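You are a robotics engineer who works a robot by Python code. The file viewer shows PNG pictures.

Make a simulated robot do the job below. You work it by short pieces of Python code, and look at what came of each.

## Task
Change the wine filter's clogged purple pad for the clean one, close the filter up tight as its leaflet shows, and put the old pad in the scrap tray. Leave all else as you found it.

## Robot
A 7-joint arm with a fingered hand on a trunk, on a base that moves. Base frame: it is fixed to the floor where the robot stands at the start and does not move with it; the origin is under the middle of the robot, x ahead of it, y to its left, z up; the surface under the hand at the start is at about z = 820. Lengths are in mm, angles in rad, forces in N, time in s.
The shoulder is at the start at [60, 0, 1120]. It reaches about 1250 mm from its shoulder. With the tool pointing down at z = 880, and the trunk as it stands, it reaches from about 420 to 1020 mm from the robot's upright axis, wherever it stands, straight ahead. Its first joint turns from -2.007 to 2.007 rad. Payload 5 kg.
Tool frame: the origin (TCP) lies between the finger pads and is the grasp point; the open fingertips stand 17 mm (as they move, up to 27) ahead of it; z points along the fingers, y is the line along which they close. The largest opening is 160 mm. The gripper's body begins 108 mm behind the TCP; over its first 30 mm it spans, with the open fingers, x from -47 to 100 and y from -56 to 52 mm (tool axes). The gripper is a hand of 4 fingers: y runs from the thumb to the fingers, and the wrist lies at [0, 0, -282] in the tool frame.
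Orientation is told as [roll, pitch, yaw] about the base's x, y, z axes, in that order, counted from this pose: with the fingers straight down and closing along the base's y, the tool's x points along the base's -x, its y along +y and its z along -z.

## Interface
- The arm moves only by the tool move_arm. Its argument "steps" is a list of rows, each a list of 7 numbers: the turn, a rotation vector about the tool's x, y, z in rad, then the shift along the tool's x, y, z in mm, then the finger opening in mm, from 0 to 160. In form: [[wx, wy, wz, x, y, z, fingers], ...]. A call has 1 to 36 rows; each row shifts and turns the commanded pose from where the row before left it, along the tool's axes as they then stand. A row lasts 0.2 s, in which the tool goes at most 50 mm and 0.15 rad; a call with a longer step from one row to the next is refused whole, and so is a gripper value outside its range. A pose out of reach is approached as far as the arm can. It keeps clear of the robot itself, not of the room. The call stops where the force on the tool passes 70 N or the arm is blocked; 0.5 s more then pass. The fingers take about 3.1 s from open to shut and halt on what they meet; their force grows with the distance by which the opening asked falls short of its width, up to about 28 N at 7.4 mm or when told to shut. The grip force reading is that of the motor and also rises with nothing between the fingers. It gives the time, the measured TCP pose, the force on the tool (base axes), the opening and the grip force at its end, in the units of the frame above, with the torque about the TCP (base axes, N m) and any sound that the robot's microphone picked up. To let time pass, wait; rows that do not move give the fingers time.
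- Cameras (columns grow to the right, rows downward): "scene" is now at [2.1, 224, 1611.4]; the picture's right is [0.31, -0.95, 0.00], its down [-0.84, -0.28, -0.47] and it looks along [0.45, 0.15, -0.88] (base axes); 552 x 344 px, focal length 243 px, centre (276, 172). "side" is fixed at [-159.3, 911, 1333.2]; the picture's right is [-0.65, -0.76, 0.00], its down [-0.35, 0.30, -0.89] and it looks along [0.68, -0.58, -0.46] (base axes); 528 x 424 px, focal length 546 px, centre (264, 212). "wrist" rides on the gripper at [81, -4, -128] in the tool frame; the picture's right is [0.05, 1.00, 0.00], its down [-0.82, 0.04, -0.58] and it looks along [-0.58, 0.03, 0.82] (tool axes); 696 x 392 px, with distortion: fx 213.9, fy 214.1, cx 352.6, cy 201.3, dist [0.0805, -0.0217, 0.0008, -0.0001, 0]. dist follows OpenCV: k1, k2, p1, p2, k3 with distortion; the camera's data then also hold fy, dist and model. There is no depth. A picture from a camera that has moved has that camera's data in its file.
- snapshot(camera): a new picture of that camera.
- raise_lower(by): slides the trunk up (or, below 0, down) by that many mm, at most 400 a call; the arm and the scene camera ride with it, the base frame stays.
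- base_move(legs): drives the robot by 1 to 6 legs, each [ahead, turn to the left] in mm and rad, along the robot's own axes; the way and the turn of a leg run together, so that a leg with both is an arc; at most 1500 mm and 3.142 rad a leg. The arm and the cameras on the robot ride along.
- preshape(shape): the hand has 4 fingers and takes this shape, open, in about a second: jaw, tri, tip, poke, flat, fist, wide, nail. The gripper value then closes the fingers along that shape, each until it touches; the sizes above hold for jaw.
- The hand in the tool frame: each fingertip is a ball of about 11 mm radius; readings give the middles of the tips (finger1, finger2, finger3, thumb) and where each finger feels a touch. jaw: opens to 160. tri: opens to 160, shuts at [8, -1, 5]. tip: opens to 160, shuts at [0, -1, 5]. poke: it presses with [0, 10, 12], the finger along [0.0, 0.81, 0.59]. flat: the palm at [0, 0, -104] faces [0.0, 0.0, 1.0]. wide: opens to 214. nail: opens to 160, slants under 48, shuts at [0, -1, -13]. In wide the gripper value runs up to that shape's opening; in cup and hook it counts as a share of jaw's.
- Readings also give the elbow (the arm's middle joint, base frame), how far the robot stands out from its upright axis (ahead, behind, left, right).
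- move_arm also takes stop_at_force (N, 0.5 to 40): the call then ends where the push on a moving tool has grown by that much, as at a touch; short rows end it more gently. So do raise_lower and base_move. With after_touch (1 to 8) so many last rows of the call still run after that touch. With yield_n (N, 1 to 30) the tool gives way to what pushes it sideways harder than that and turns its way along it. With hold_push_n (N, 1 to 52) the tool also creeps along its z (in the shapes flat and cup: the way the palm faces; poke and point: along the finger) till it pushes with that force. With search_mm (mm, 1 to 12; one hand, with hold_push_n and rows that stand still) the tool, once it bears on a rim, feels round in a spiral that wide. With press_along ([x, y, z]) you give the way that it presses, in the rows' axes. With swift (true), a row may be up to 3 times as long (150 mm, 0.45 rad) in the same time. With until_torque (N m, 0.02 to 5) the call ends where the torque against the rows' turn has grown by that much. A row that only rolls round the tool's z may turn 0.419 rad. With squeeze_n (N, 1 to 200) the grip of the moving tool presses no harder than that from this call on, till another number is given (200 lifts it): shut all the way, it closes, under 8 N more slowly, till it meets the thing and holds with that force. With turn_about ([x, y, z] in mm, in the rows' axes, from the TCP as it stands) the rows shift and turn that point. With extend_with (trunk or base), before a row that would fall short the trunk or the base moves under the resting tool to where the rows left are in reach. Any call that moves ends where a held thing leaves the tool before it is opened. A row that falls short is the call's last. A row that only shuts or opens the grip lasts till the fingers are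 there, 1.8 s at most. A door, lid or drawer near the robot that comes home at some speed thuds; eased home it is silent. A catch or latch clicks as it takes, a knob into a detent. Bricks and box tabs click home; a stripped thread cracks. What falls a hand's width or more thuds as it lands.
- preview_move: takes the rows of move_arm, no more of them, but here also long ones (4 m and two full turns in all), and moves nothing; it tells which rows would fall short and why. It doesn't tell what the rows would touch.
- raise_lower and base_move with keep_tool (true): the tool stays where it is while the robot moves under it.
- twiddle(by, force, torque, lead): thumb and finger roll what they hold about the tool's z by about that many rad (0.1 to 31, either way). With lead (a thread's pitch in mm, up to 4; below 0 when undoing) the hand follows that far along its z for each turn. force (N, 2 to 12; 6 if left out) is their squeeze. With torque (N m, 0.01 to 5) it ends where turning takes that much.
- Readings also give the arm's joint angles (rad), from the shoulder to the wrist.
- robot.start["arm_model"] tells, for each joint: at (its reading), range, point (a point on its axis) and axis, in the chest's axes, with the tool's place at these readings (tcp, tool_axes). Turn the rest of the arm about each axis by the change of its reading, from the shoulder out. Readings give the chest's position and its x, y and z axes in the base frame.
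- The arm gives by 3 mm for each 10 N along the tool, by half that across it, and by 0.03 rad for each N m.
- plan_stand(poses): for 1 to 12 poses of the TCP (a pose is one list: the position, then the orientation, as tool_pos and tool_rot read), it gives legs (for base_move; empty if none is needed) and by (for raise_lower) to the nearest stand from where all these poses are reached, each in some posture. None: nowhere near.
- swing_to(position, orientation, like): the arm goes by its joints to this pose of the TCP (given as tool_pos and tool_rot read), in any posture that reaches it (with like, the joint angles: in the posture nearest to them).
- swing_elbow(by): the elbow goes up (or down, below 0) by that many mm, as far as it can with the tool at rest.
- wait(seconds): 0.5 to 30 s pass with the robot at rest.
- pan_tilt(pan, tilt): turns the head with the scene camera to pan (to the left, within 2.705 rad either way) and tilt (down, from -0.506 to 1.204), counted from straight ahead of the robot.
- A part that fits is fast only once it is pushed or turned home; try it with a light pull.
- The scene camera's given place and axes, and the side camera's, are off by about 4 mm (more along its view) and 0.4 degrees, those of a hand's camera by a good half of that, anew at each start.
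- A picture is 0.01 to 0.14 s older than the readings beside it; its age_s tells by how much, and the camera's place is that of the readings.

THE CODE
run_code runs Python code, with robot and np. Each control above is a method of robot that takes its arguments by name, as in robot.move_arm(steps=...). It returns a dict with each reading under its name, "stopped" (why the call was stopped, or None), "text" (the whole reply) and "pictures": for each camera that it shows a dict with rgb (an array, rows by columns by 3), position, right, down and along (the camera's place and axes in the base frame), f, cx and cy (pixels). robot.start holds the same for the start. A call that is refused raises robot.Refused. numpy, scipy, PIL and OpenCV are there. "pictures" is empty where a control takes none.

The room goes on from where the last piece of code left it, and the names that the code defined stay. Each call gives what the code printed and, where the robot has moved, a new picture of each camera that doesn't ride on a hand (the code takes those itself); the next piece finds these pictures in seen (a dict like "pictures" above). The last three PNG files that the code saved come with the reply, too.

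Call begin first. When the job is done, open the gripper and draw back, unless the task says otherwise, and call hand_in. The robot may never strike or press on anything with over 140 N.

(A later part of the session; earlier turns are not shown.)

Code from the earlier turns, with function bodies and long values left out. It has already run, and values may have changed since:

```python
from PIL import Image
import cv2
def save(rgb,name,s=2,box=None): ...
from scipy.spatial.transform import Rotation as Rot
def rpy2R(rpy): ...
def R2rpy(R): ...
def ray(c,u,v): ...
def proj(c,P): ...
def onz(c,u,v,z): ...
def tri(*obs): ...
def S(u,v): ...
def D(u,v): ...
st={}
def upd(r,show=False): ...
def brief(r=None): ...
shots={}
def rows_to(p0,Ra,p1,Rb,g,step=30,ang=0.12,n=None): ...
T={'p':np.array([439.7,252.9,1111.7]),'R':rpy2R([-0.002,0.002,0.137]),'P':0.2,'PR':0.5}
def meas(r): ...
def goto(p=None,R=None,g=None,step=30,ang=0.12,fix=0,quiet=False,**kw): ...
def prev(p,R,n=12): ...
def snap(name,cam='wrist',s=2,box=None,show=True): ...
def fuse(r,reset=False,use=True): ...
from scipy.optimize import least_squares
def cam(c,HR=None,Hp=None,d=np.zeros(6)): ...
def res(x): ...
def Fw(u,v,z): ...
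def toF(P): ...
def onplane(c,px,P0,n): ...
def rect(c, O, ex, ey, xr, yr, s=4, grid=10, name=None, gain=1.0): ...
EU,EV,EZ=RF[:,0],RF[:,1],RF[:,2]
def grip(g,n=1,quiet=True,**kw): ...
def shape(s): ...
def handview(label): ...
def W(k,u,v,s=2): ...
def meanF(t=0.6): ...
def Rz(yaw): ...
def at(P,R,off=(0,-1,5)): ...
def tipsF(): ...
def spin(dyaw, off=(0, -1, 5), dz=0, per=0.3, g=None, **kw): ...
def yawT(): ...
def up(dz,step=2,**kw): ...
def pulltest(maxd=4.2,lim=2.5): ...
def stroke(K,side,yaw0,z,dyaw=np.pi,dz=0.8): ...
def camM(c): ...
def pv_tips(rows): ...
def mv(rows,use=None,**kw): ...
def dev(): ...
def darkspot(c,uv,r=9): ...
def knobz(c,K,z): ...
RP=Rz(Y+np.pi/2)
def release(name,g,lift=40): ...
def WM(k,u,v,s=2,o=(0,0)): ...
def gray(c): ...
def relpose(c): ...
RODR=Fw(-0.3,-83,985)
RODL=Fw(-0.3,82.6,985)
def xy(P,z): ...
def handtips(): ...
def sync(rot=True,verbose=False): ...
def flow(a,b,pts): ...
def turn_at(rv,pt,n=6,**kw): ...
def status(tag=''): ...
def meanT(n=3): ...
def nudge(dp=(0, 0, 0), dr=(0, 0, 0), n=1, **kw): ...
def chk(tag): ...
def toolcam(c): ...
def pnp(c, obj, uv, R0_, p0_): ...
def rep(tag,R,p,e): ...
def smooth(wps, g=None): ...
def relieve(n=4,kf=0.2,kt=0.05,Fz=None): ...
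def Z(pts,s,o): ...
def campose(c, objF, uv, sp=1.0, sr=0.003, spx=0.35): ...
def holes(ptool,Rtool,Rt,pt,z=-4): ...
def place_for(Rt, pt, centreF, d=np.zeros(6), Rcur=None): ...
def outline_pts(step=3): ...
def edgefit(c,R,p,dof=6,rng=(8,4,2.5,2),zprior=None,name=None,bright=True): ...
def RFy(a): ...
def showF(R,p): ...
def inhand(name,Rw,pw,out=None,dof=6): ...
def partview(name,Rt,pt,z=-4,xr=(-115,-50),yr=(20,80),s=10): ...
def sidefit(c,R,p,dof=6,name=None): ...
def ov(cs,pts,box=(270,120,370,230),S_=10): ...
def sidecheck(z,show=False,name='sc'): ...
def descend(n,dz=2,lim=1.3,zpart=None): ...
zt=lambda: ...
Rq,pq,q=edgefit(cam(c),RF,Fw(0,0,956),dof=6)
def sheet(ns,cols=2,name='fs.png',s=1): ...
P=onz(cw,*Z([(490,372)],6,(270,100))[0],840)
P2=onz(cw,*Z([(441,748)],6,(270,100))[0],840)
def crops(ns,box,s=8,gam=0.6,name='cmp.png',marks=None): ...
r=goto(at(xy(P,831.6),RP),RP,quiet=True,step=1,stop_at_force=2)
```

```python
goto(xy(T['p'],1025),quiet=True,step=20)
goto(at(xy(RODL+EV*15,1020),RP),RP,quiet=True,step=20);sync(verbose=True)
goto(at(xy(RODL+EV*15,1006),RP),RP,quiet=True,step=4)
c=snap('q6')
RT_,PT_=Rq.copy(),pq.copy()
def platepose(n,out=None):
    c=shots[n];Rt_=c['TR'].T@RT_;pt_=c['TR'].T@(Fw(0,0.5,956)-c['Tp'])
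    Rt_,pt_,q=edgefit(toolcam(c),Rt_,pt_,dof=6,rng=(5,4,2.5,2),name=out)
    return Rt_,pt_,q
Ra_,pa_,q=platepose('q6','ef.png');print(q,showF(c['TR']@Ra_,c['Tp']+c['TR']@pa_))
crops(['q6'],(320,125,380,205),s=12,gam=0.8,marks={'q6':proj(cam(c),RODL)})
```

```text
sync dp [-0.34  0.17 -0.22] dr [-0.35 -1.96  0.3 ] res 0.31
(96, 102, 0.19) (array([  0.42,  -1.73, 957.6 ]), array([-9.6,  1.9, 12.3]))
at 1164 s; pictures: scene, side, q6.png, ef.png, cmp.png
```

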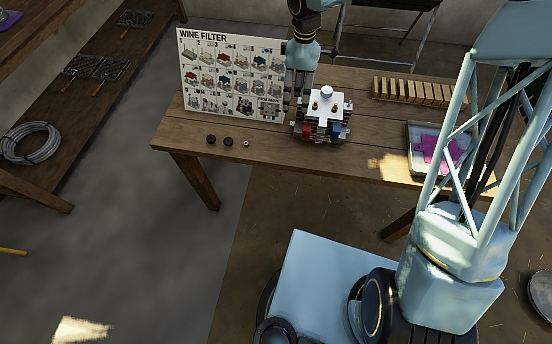

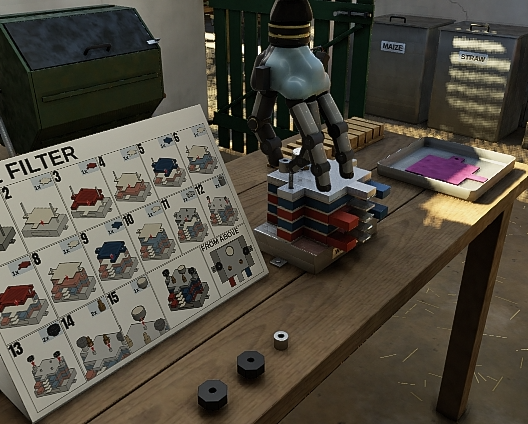

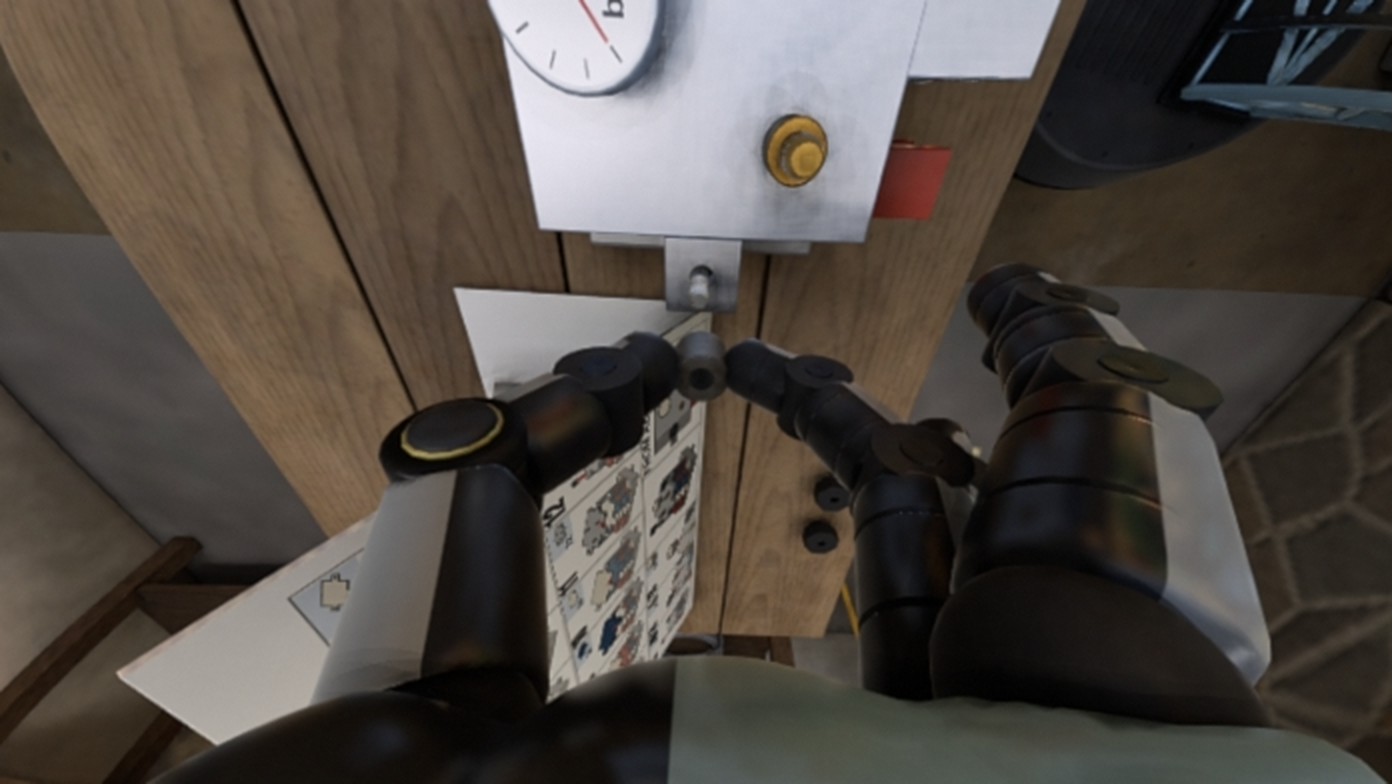

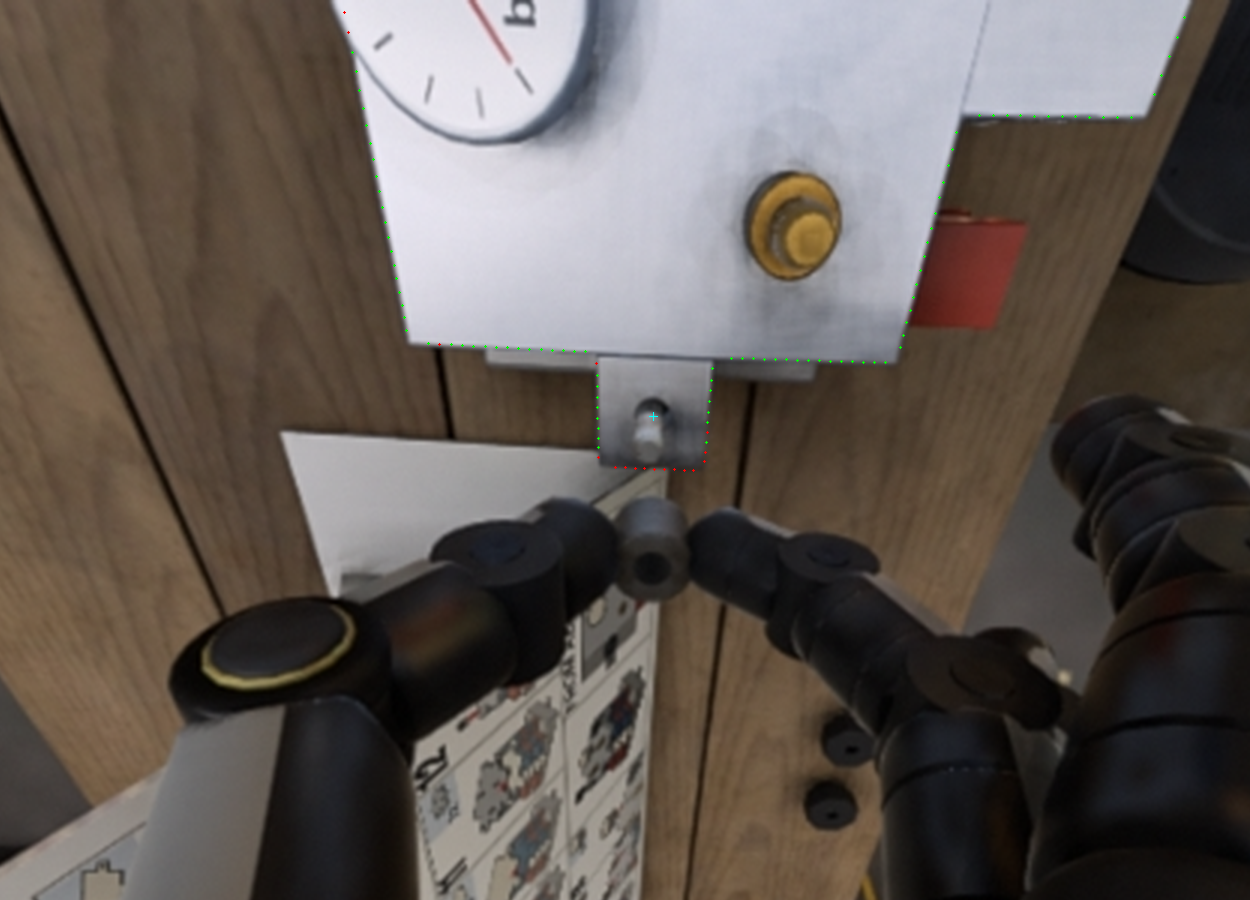

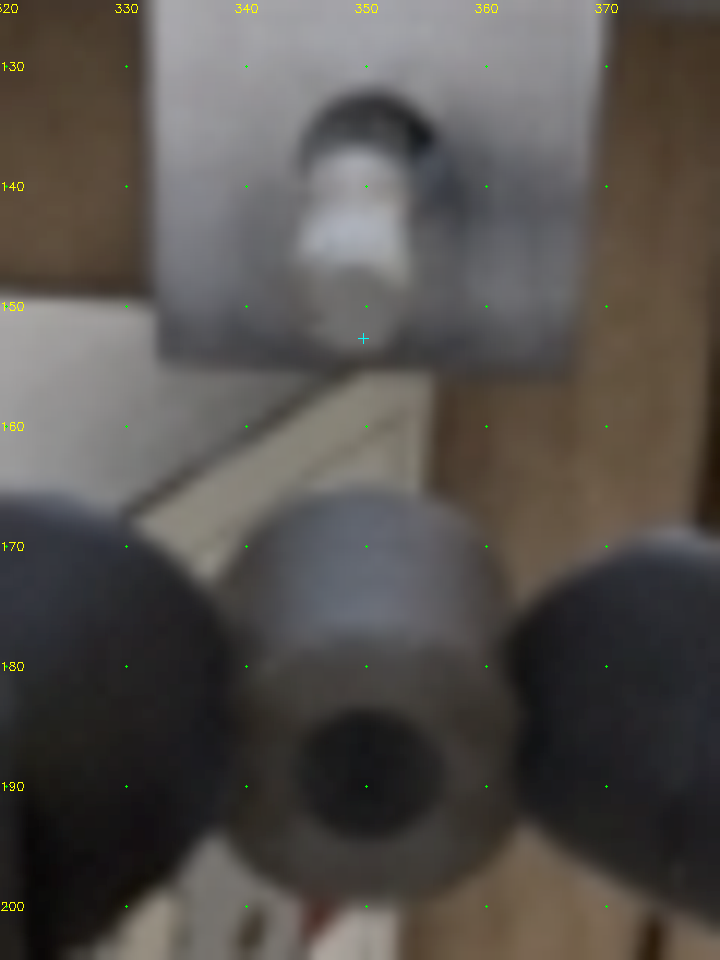

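```python
tc=toolcam(shots['q6'])
print('read',toF(st['p']),'aim',toF(T['p']))
for z in (25,26,27): print('rod top z',z,onz(tc,348.9,150.2,z))
for z in (-2.5,-1.5,-0.5): print('spacer top',onz(tc,350.3,189.0,z),'bottom near edge',onz(tc,350.2,164.8,z+20))
print('sL_on: rod top',onz(tc,350.1,196.8,-11),'spacer top',onz(tc,351.7,188.7,-2),'bottom edge',onz(tc,351,164.5,18), toF(shots['sL_on']['mp']))
print('sR_on: rod top',onz(tc,350.2,196.8,-11),'spacer top',onz(tc,351.2,188.9,-2),'bottom edge',onz(tc,350.5,164.5,18), toF(shots['sR_on']['mp']))
print('plate hole in tool',pa_+Ra_@np.array([0,83,0]))
print('plate hole centre by eye',onz(tc,350.4,138,55))
```

```text
read [  -1.37   99.29 1010.2 ] aim [  -1.3   97.6 1011. ]
rod top z 25 [17.38 -1.78 25.  ]
rod top z 26 [16.98 -1.78 26.  ]
rod top z 27 [16.58 -1.78 27.  ]
spacer top [ 0.05  0.28 -2.5 ] bottom near edge [ 9.   -0.36 17.5 ]
spacer top [-0.57  0.3  -1.5 ] bottom near edge [ 8.52 -0.35 18.5 ]
spacer top [-1.2   0.32 -0.5 ] bottom near edge [ 8.04 -0.34 19.5 ]
sL_on: rod top [ -0.83   0.26 -11.  ] spacer top [ 0.03  1.27 -2.  ] bottom edge [ 9.04  0.24 18.  ] [  0.85  81.67 972.8 ]
sR_on: rod top [ -0.83   0.33 -11.  ] spacer top [-0.15  0.92 -2.  ] bottom edge [ 9.02 -0.14 18.  ] [ -1.19 -82.54 972.4 ]
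plate hole in tool [16.34 -0.7  54.19]
plate hole centre by eye [16.49 -0.84 55.  ]
at 1164 s; pictures: none, as the robot has not moved
```

```python
ref=shots['q6'];Rref,pref=Ra_.copy(),pa_.copy()
rod_in_plate=Rref.T@(np.array([17.2,-1.78,25.5])-pref)
def rodtool(n):
    c=shots[n];Rt_=c['TR'].T@ref['TR']@Rref;pt_=c['TR'].T@(ref['Tp']+ref['TR']@pref-c['Tp'])
    Rt_,pt_,q=edgefit(toolcam(c),Rt_,pt_,dof=6,rng=(4,2.5,2))
    return (pt_+Rt_@rod_in_plate).round(2),q
nudge(T['R']@np.array([17.6,-1.8,0]),n=4)
up(-3,step=1.5)
snap('q7',show=False);print(rodtool('q7'),toF(st['p'])-toF(T['p']))
crops(['q7'],(320,125,380,205),s=10,gam=0.8)
snap('sc','side',s=12,box=(262,140,332,205));
```

```text
(array([-1.74, -1.52, 22.73]), (101, 115, 0.15)) [-0.88  0.24  0.6 ]
at 1166 s; pictures: scene, side, cmp.png, sc.png
```

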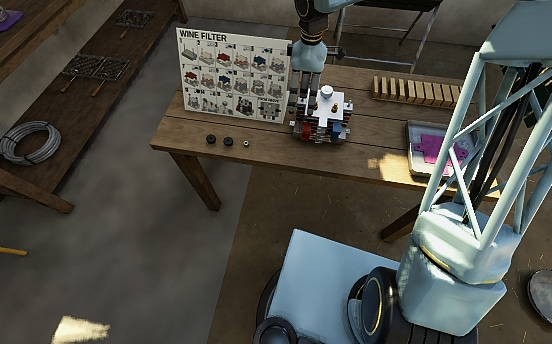

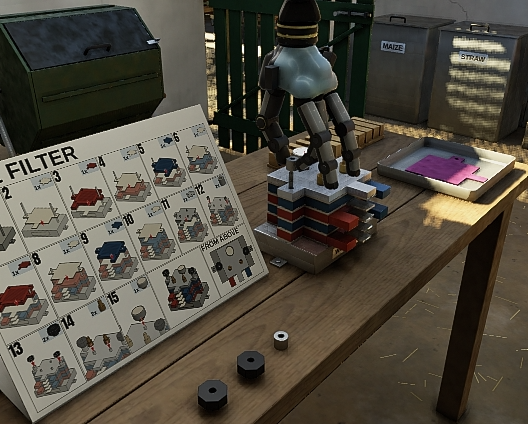

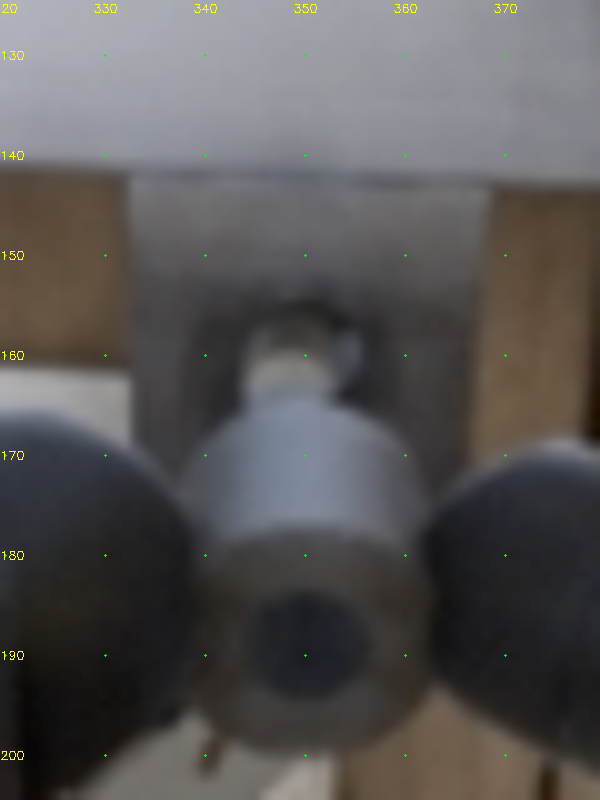

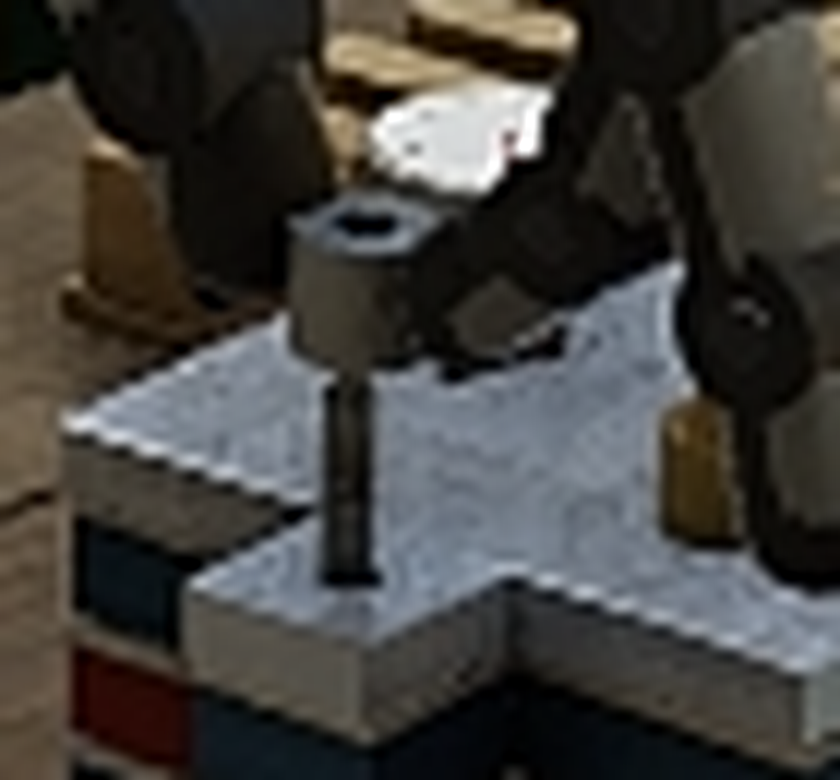

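```python
def servo(target,n=5,tol=0.35,gain=0.8):
    for i in range(n):
        snap('sv',show=False);r_,q=rodtool('sv');e=r_[:2]-target
        print('  rod',r_,q)
        if np.linalg.norm(e)<tol: break
        nudge(T['R']@np.r_[e*gain,0]);robot.wait(seconds=0.5)
    return r_
tgt=np.array([-0.5,0.0])
servo(tgt)
F0=meanF()
for i in range(7):
    r=up(-1.5,step=1.5,stop_at_force=2);F=meanF(0.5);c=snap('sv',show=False);r_,q=rodtool('sv')
    print(round(T['p'][2],1),(F-F0).round(2),r_,darkspot(c,(350.3,189),r=8).round(2),r['stopped'])
    if r['stopped'] or (F-F0)[2]>1.2: break
crops(['sv'],(320,125,380,205),s=10,gam=0.8)
snap('sc','side',s=12,box=(262,140,332,205));
```

```text
rod [-1.73 -1.51 22.71] (101, 115, 0.15)
  rod [-1.48  0.36 22.67] (101, 116, 0.14)
  rod [-0.31  0.39 22.39] (99, 114, 0.16)
  rod [ 0.94  0.29 22.03] (98, 113, 0.16)
  rod [-0.93  0.75 22.8 ] (100, 115, 0.12)
1006.5 [0.13 0.04 0.18] [-1.64  0.21 20.96] [349.27 188.99] None
1005.0 [-0.02 -0.08  0.13] [-1.5   0.29 18.76] [350.39 188.93] None
1003.5 [ 0.46 -0.13 -0.17] [-1.39 -0.64 18.31] [350.69 188.91] None
1002.0 [ 0.94 -0.25  0.67] [-1.44 -1.17 15.86] [351.13 188.95] None
1000.5 [ 0.53 -0.24 -0.31] [-1.19 -0.8  15.22] [351.02 188.97] None
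999.0 [ 0.22 -0.35  0.37] [-0.82 -0.5  14.48] [350.92 188.98] None
997.5 [1.73 0.34 0.08] [-0.8  -0.99 12.13] [350.93 188.97] None
at 1178 s; pictures: scene, side, cmp.png, sc.png
```

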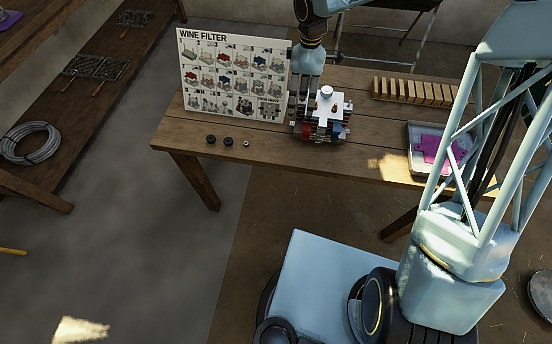

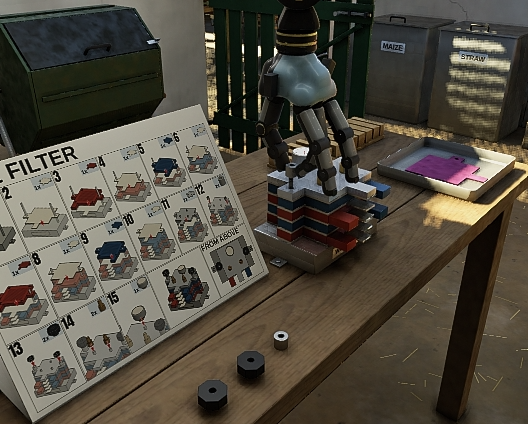

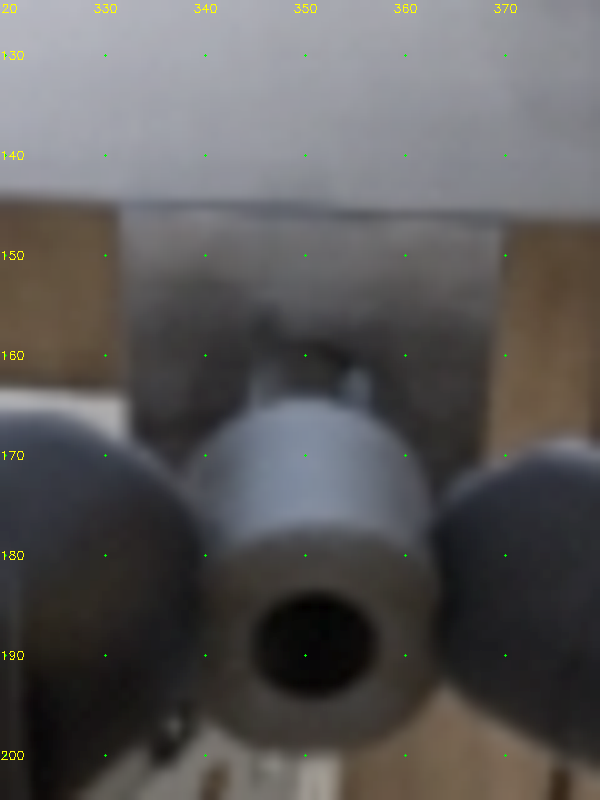

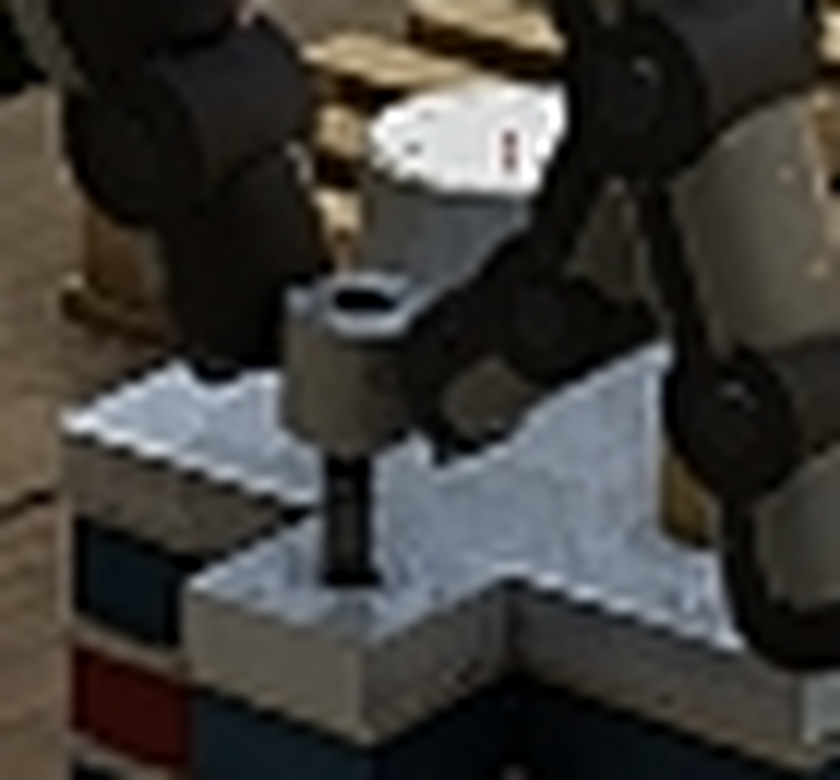

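```python
nudge(EU*0.6)
def slide(zend,lim=1.5,step=3):
    while T['p'][2]>zend+0.05:
        r=up(-min(step,T['p'][2]-zend),step=1.5,stop_at_force=3);F=meanF(0.5)-F0
        print(round(T['p'][2],1),F.round(2),bool(r['stopped']))
        if F[2]>lim and np.linalg.norm(F[:2])<F[2]*1.2: return F
        if np.linalg.norm(F[:2])>0.9: nudge(np.r_[np.clip(0.25*F[:2],-0.6,0.6),0])
    return F
slide(977);slide(973,step=1,lim=1.2)
snap('q8',show=False);crops(['q8','sL_on'],(320,145,380,215),s=10,gam=0.8)
snap('sc','side',s=12,box=(262,150,332,215));
```

```text
994.5 [ 0.82 -0.6   0.28] False
991.5 [ 0.48 -0.28 -0.11] False
988.5 [ 0.49 -0.27 -0.03] False
985.5 [ 0.84 -0.39  0.29] False
982.5 [0.14 0.24 0.13] False
979.5 [0.3  0.   0.56] False
977.0 [ 0.08 -0.22 -0.2 ] False
976.0 [ 0.03 -0.21 -0.13] False
975.0 [-0.25 -0.19  0.33] False
974.0 [-0.18  0.24  0.6 ] False
973.0 [-0.39  0.5   2.99] False
at 1193 s; pictures: scene, side, cmp.png, sc.png
```

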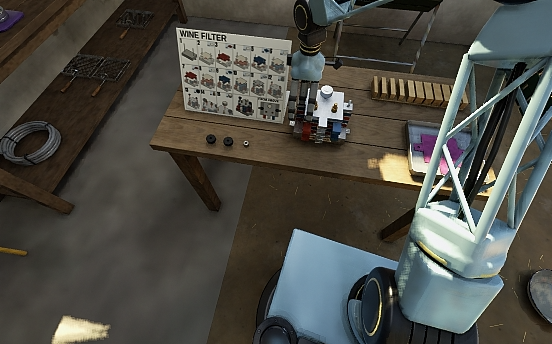

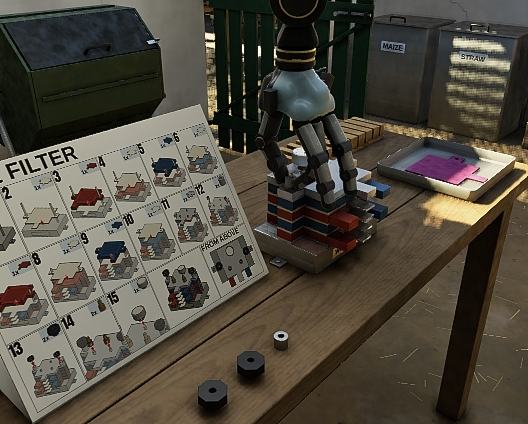

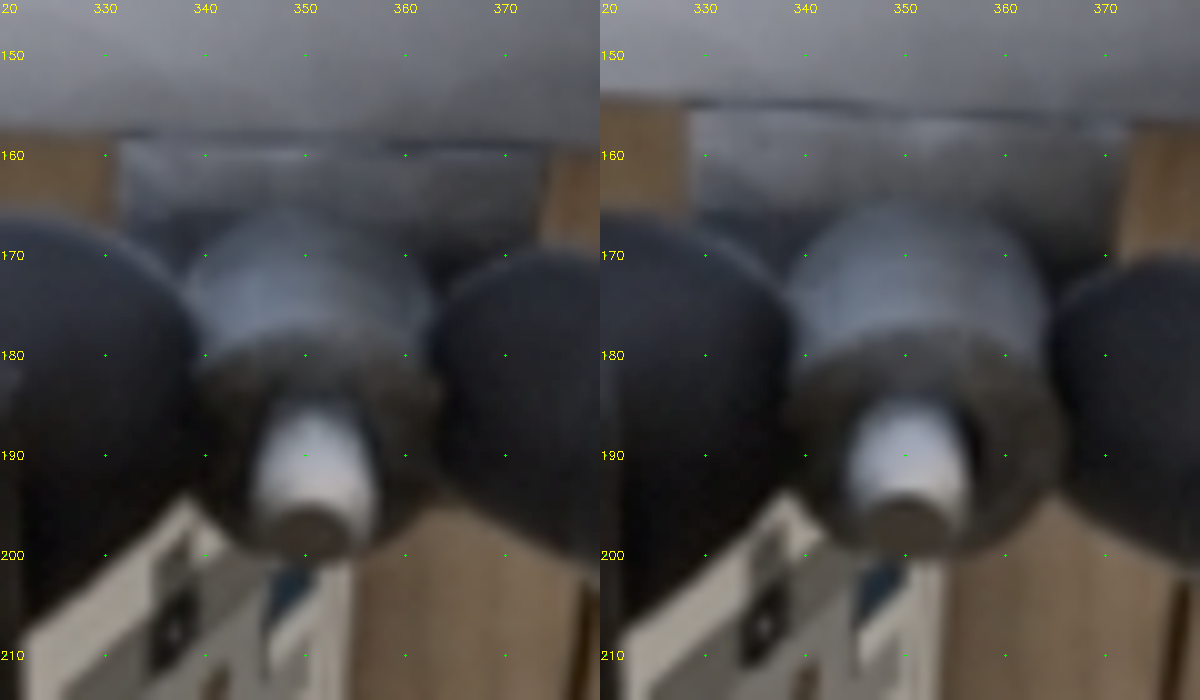

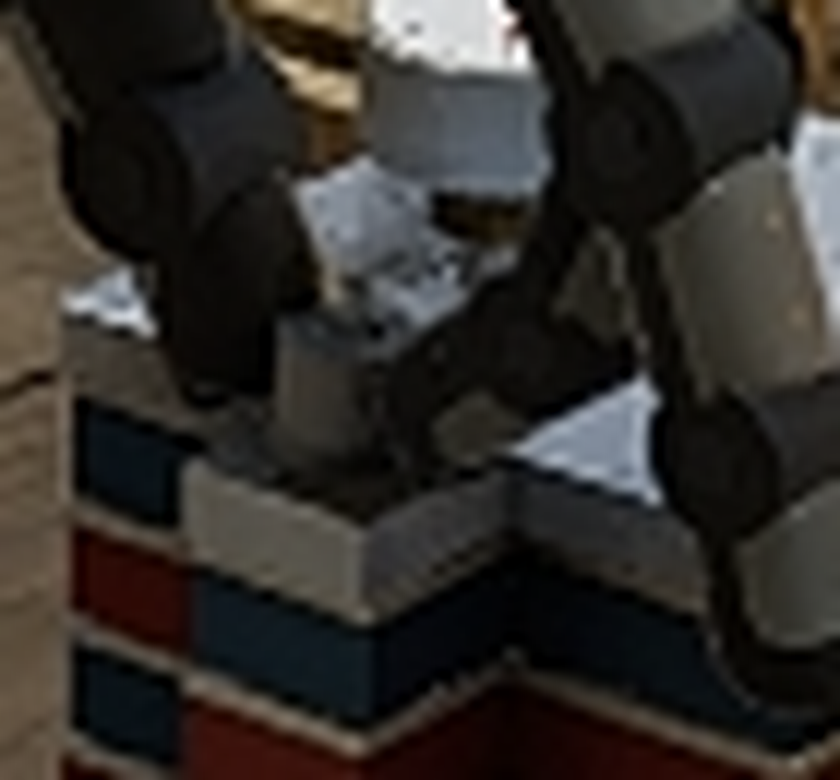

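```python
up(0.7);grip(36,3);print(meanF());sync(verbose=True)
up(45,step=6)
goto(at(xy(P2,1020),RP),RP,quiet=True,step=25)
goto(at(xy(P2,860),RP),RP,quiet=True,step=20);sync(verbose=True)
goto(at(xy(P2,860),RP),RP,quiet=True)
c=snap('u0',show=False);cw=cam(c);uv=darkspot(c,proj(cw,P2)[0],r=8);P=onz(cw,*uv,840);print(uv,toF(P),toF(st['p'])-toF(T['p']))
crops(['u0'],(310,140,390,210),s=8,marks={'u0':[uv]})
```

```text
[-0.41 -0.33  0.32]
sync dp [-0.12 -0.13 -0.27] dr [ 1.43  2.73 -0.52] res 0.21
sync dp [-0.14  0.92  0.13] dr [-2.34 -2.98 -0.11] res 0.27
[350.13 170.2 ] [-136.95  270.21  840.  ] [ 0.26 -0.37  0.  ]
at 1203 s; pictures: scene, side, cmp.png
```

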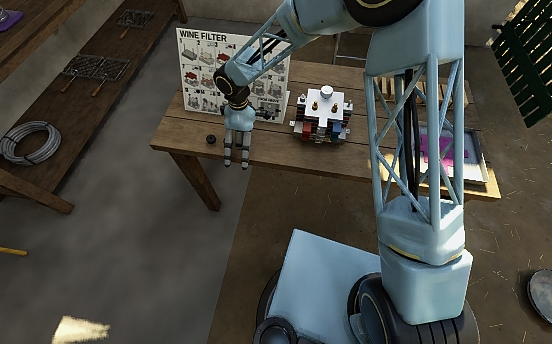

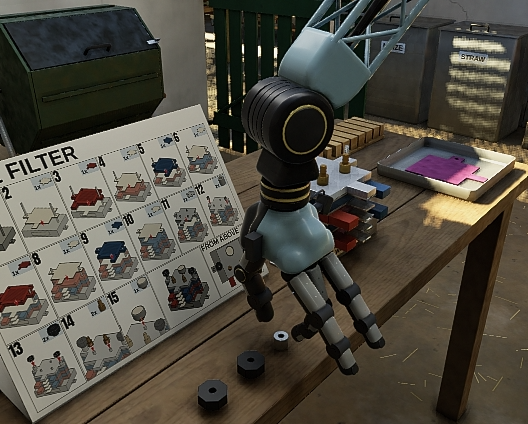

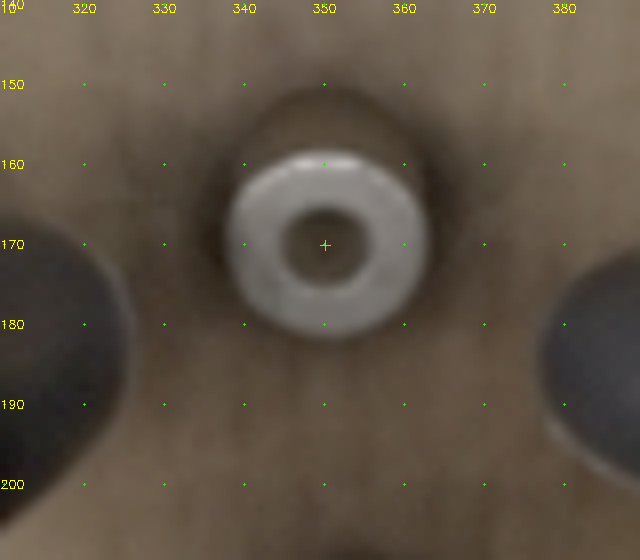

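```python
OFFS=(0,0,5)
goto(at(xy(P,838),RP,OFFS),RP,quiet=True,step=4,stop_at_force=3)
r=goto(at(xy(P,832),RP,OFFS),RP,quiet=True,step=1,stop_at_force=1.5);print(bool(r['stopped']),toF(T['p']),toF(st['p']),meanF())
for i in range(3):
    c=snap('u1',show=False);uv=darkspot(c,(350,189),r=8);zt_=-1.8;e=onz(toolcam(c),*uv,zt_);print(uv,e)
    if np.linalg.norm(e[:2]-[-0.3,0.2])<0.7: break
    nudge(T['R']@np.r_[(e[:2]-[-0.3,0.2])*0.7,0]);robot.wait(seconds=0.5)
grip(8,3,squeeze_n=9);status('pinch')
snap('u2',show=False)
up(20,step=4);snap('u3',show=False);status('up')
crops(['u1','u2','u3'],(322,155,378,210),s=10)
```

```text
True [-136.96  270.08  837.95] [-136.92  270.45  837.7 ] [-0.43 -0.15  2.43]
[349.45 187.88] [ 0.51 -0.34 -1.8 ]
[351.05 189.12] [-0.46  0.83 -1.8 ]
pinch F [ 0.81 -0.04  2.35] T [0.01, -0.04, -0.01] w 17.2 gf 8.9 z 840.0 
   tips [[29.5, 103.3, 0.9], [-0.1, 15.8, 5.1], [-29.6, 103.2, 0.3], [-0.4, -18.9, 3.8]] 
   touch [None, [-0.3, 9.3, 5.0], None, [-1.0, -12.8, 7.2]]
up F [-0.21 -0.01 -0.22] T [0.0, 0.01, 0.03] w 17.3 gf 9.5 z 858.5 
   tips [[29.7, 97.8, 4.0], [-0.1, 15.8, 5.1], [-29.9, 94.4, 5.2], [-0.4, -18.9, 3.8]] 
   touch [None, [-0.1, 8.7, 5.2], None, [-2.1, -10.1, 3.6]]
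at 1212 s; pictures: scene, side, cmp.png
```

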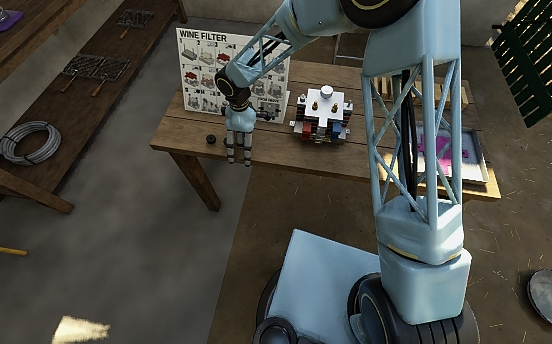

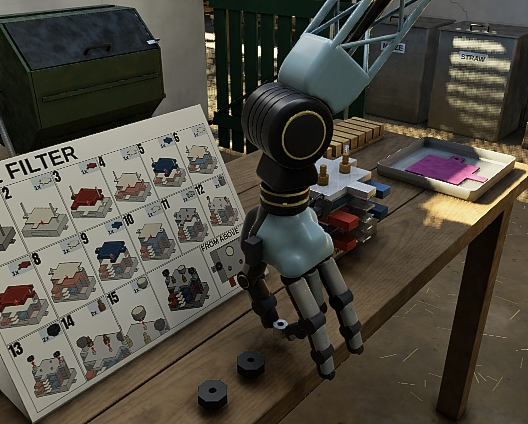

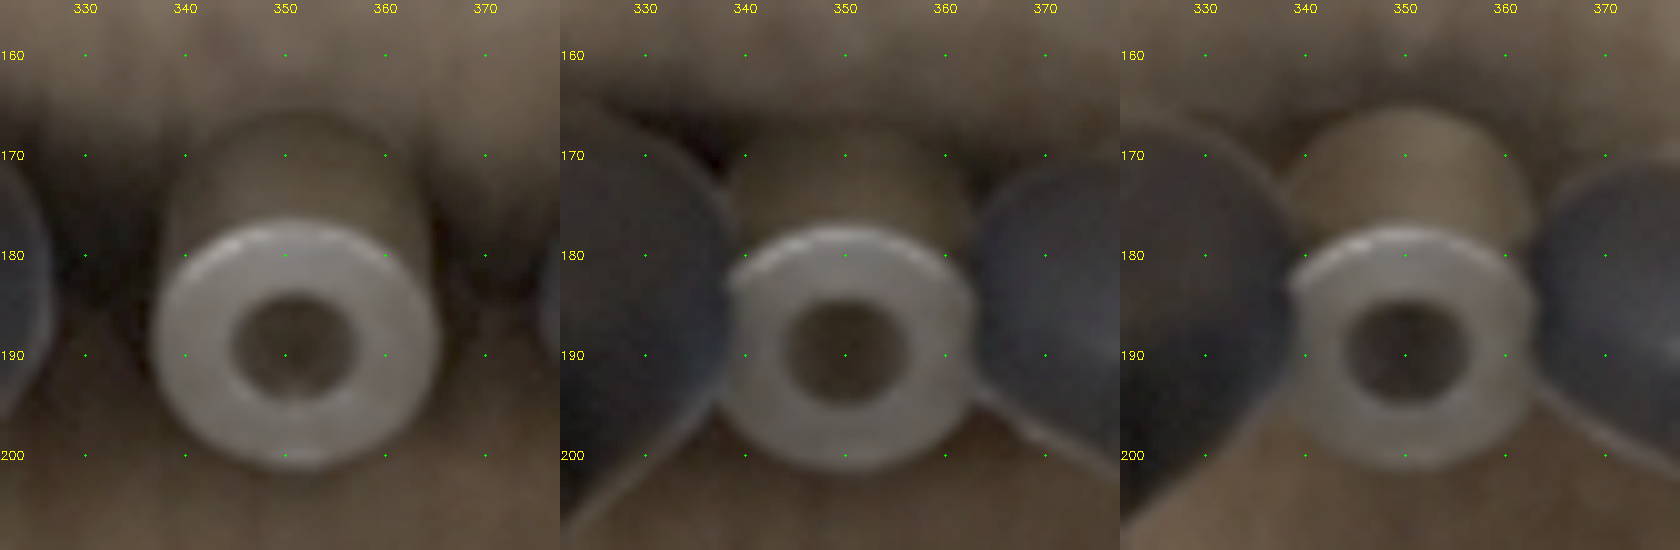

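```python
goto(xy(T['p'],1030),quiet=True,step=20)
goto(at(xy(RODR+EV*15,1025),RP),RP,quiet=True,step=20);sync(verbose=True)
goto(at(xy(RODR+EV*15,1007),RP),RP,quiet=True,step=4)
c=snap('u4')
Ra_,pa_,q=platepose('u4','ef.png');print(q,showF(c['TR']@Ra_,c['Tp']+c['TR']@pa_))
crops(['u4'],(320,125,380,205),s=12,gam=0.8,marks={'u4':proj(cam(c),RODR)})
print('read',toF(st['p']),'aim',toF(T['p']))
```

```text
sync dp [-0.8  -0.66  0.84] dr [1.63 1.   0.37] res 0.24
(76, 100, 0.22) (array([ -1.41,   0.72, 957.32]), array([ -4.1, -13.5,   9.4]))
read [  -1.12  -68.6  1011.2 ] aim [  -1.3  -68.  1012. ]
at 1220 s; pictures: scene, side, u4.png, ef.png, cmp.png
```

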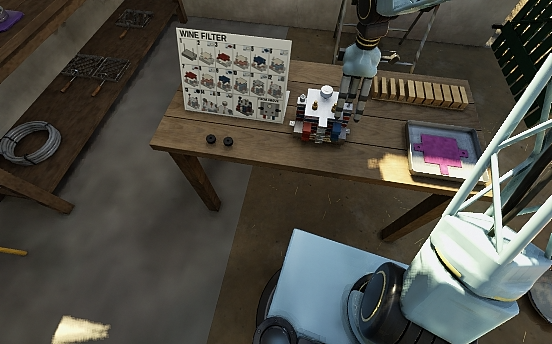

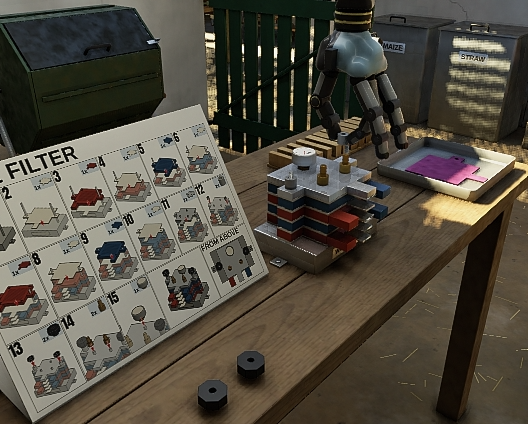

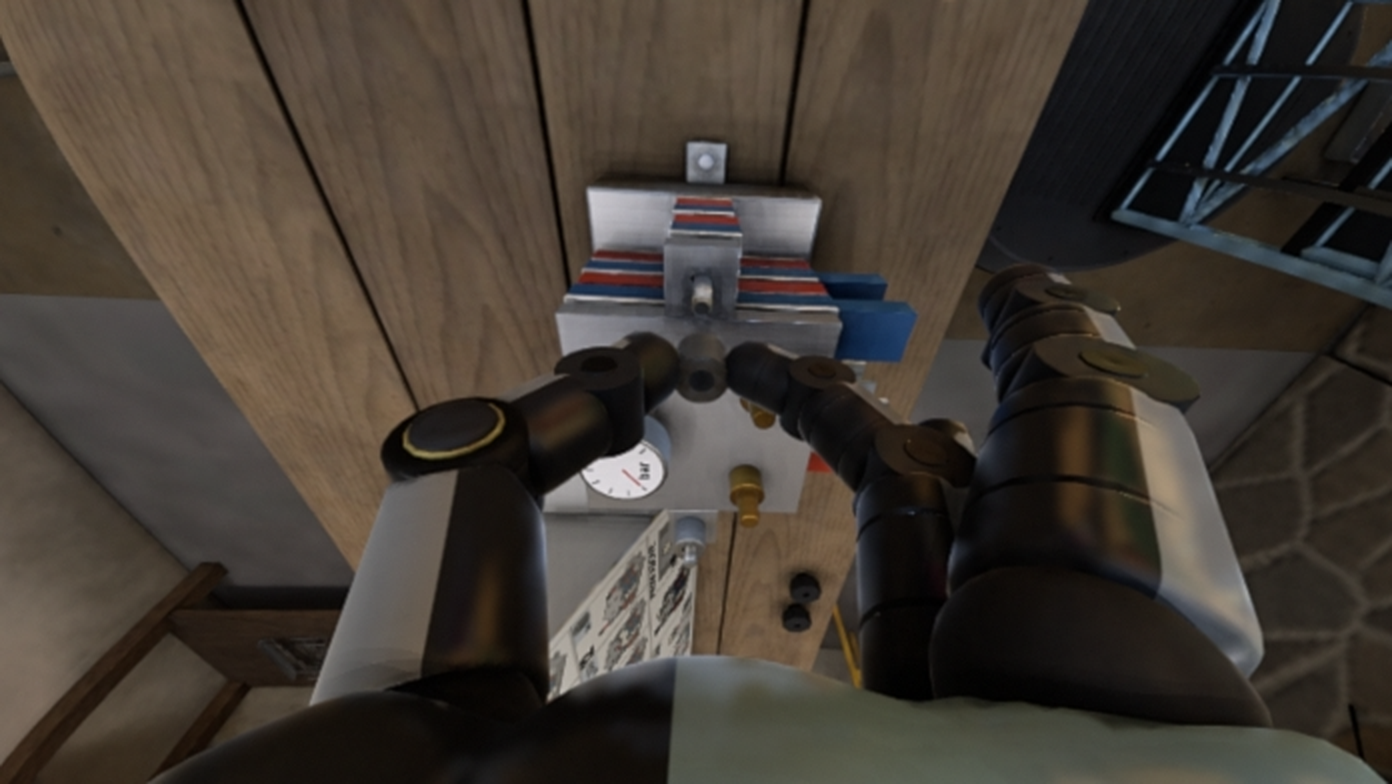

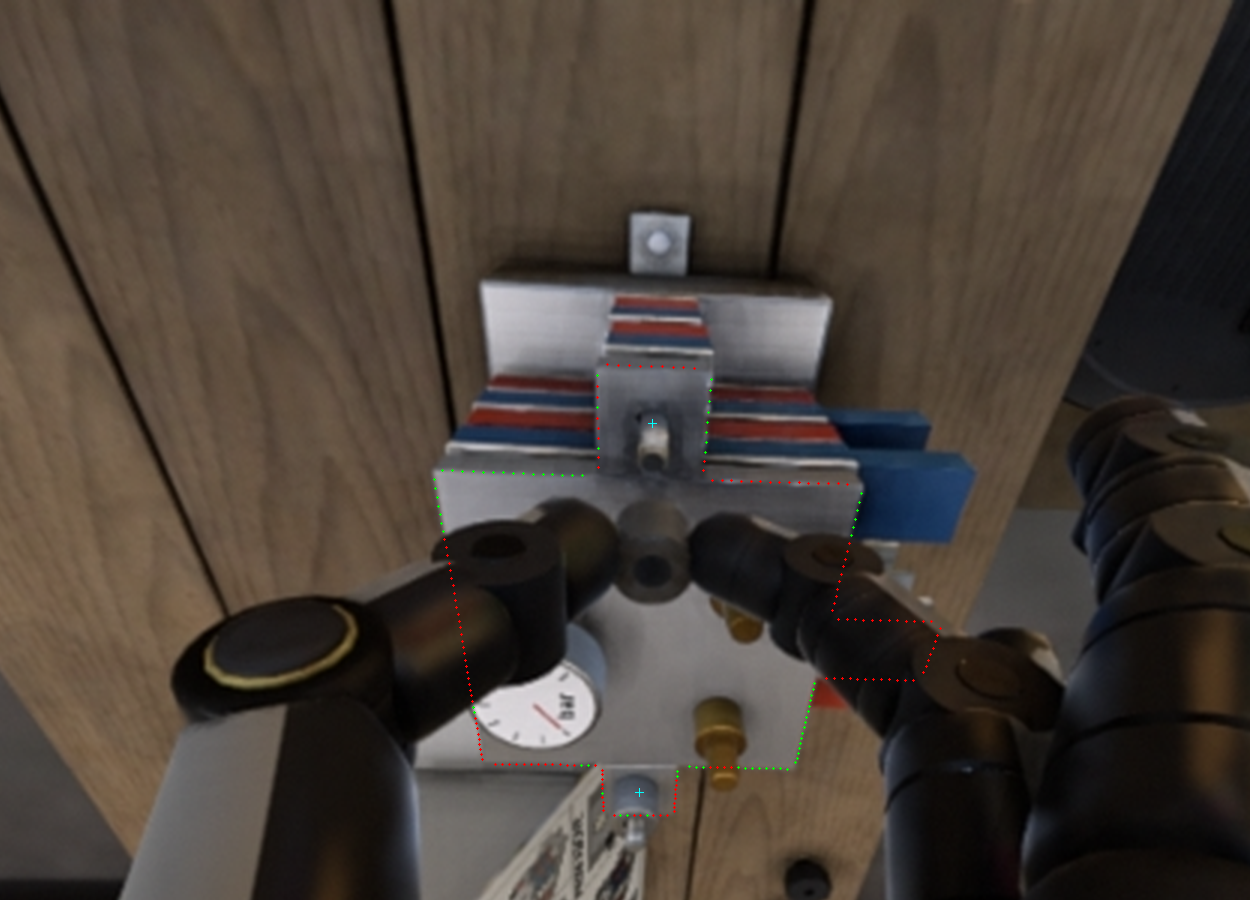

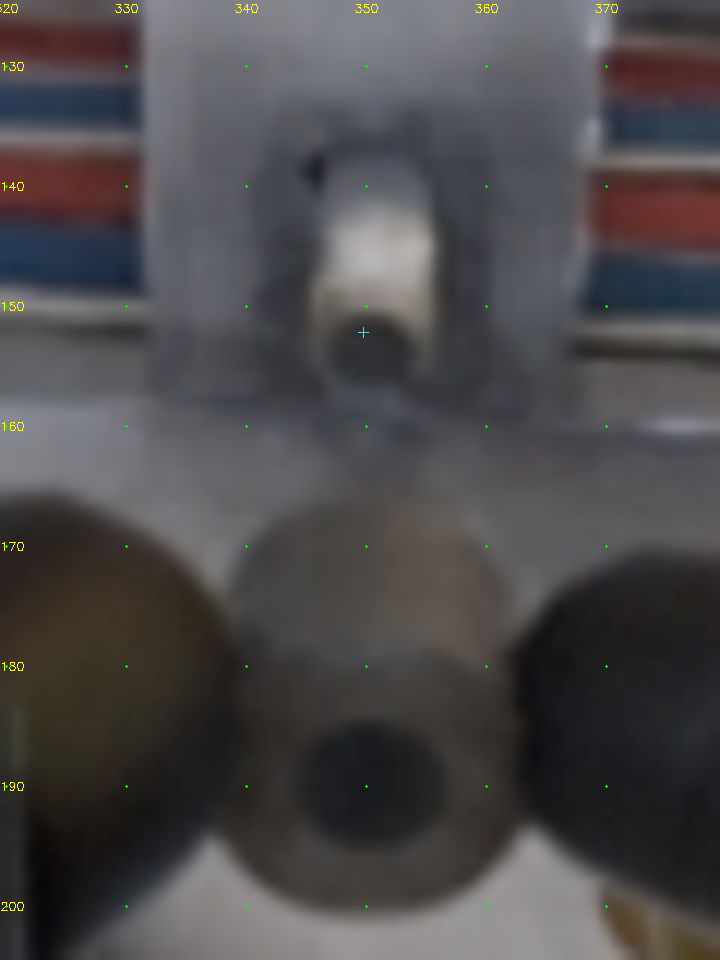

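```python
def mkref(n,pts,rod_uv,rod_z):
    c=shots[n];cw=cam(c);P=np.array([onz(cw,u,v,z) for u,v,z in pts])
    rod=c['Tp']+c['TR']@onz(toolcam(c),*rod_uv,rod_z)
    return dict(c=c,uv=np.array([p[:2] for p in pts],np.float32),P=P,rod=rod)
def track(RFm,n):
    c=shots[n];g0=gray(RFm['c']);g1=gray(c);pred=proj(cam(c),RFm['P']).astype(np.float32)
    u1,ok,_=cv2.calcOpticalFlowPyrLK(g0,g1,RFm['uv'].reshape(-1,1,2),pred.reshape(-1,1,2).copy(),winSize=(13,13),maxLevel=0,flags=cv2.OPTFLOW_USE_INITIAL_FLOW,criteria=(3,50,0.005))
    u1=u1[:,0];ok=(ok[:,0]>0)&(np.linalg.norm(u1-pred,axis=1)<7)
    f=lambda d:np.r_[(proj(cam(c,d=d),RFm['P'][ok])-u1[ok]).ravel()/0.25,d[:3]/3,d[3:]/0.006]
    s=least_squares(f,np.zeros(6),loss='soft_l1',x_scale=[1,1,1,.005,.005,.005]);d=s.x
    R=c['TR']@Rot.from_rotvec(d[3:]).as_matrix();p=c['Tp']+d[:3]
    return (R.T@(RFm['rod']-p)).round(2),(int(ok.sum()),round(float(np.median(np.abs(s.fun[:-6]))*0.25),2))
pts=[(*Z([(a,b)],3,(400/3,0))[0],z) for a,b,z in [(482,281,857),(831,297,857),(658,242,824),(433,470,956),(862,484,956),(974,470,941),(948,541,941),(598,362,956),(713,366,956),(722,778,987),(795,768,956),(630,213,823),(690,215,823)]]
RFm=mkref('u4',pts,(350.4,153.6),26.2)
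tc=toolcam(shots['u4']);print(onz(tc,350.4,153.6,26.2),onz(tc,350.3,189.8,-1.8),onz(tc,350.2,165.1,18.2))
rodtool=lambda n:track(RFm,n)
tgt=np.array([-1.0,0.0])
e=onz(tc,350.4,153.6,26.2)[:2]-tgt
nudge(T['R']@np.r_[e,0],n=4);up(-4,step=1.5)
servo(tgt,n=4,tol=0.6,gain=0.6)
crops(['sv'],(320,125,380,205),s=10,gam=0.8)
snap('sc','side',s=12,box=(312,112,382,177));
```

```text
[14.23 -0.51 26.2 ] [-1.05  0.33 -1.8 ] [ 8.42 -0.34 18.2 ]
  rod [-0.18  0.26 24.15] (12, 0.13)
  rod [ 0.26  0.23 23.53] (12, 0.18)
  rod [-0.69 -0.57 23.5 ] (12, 0.09)
  rod [-1.81 -0.26 23.31] (11, 0.17)
at 1226 s; pictures: scene, side, cmp.png, sc.png
```

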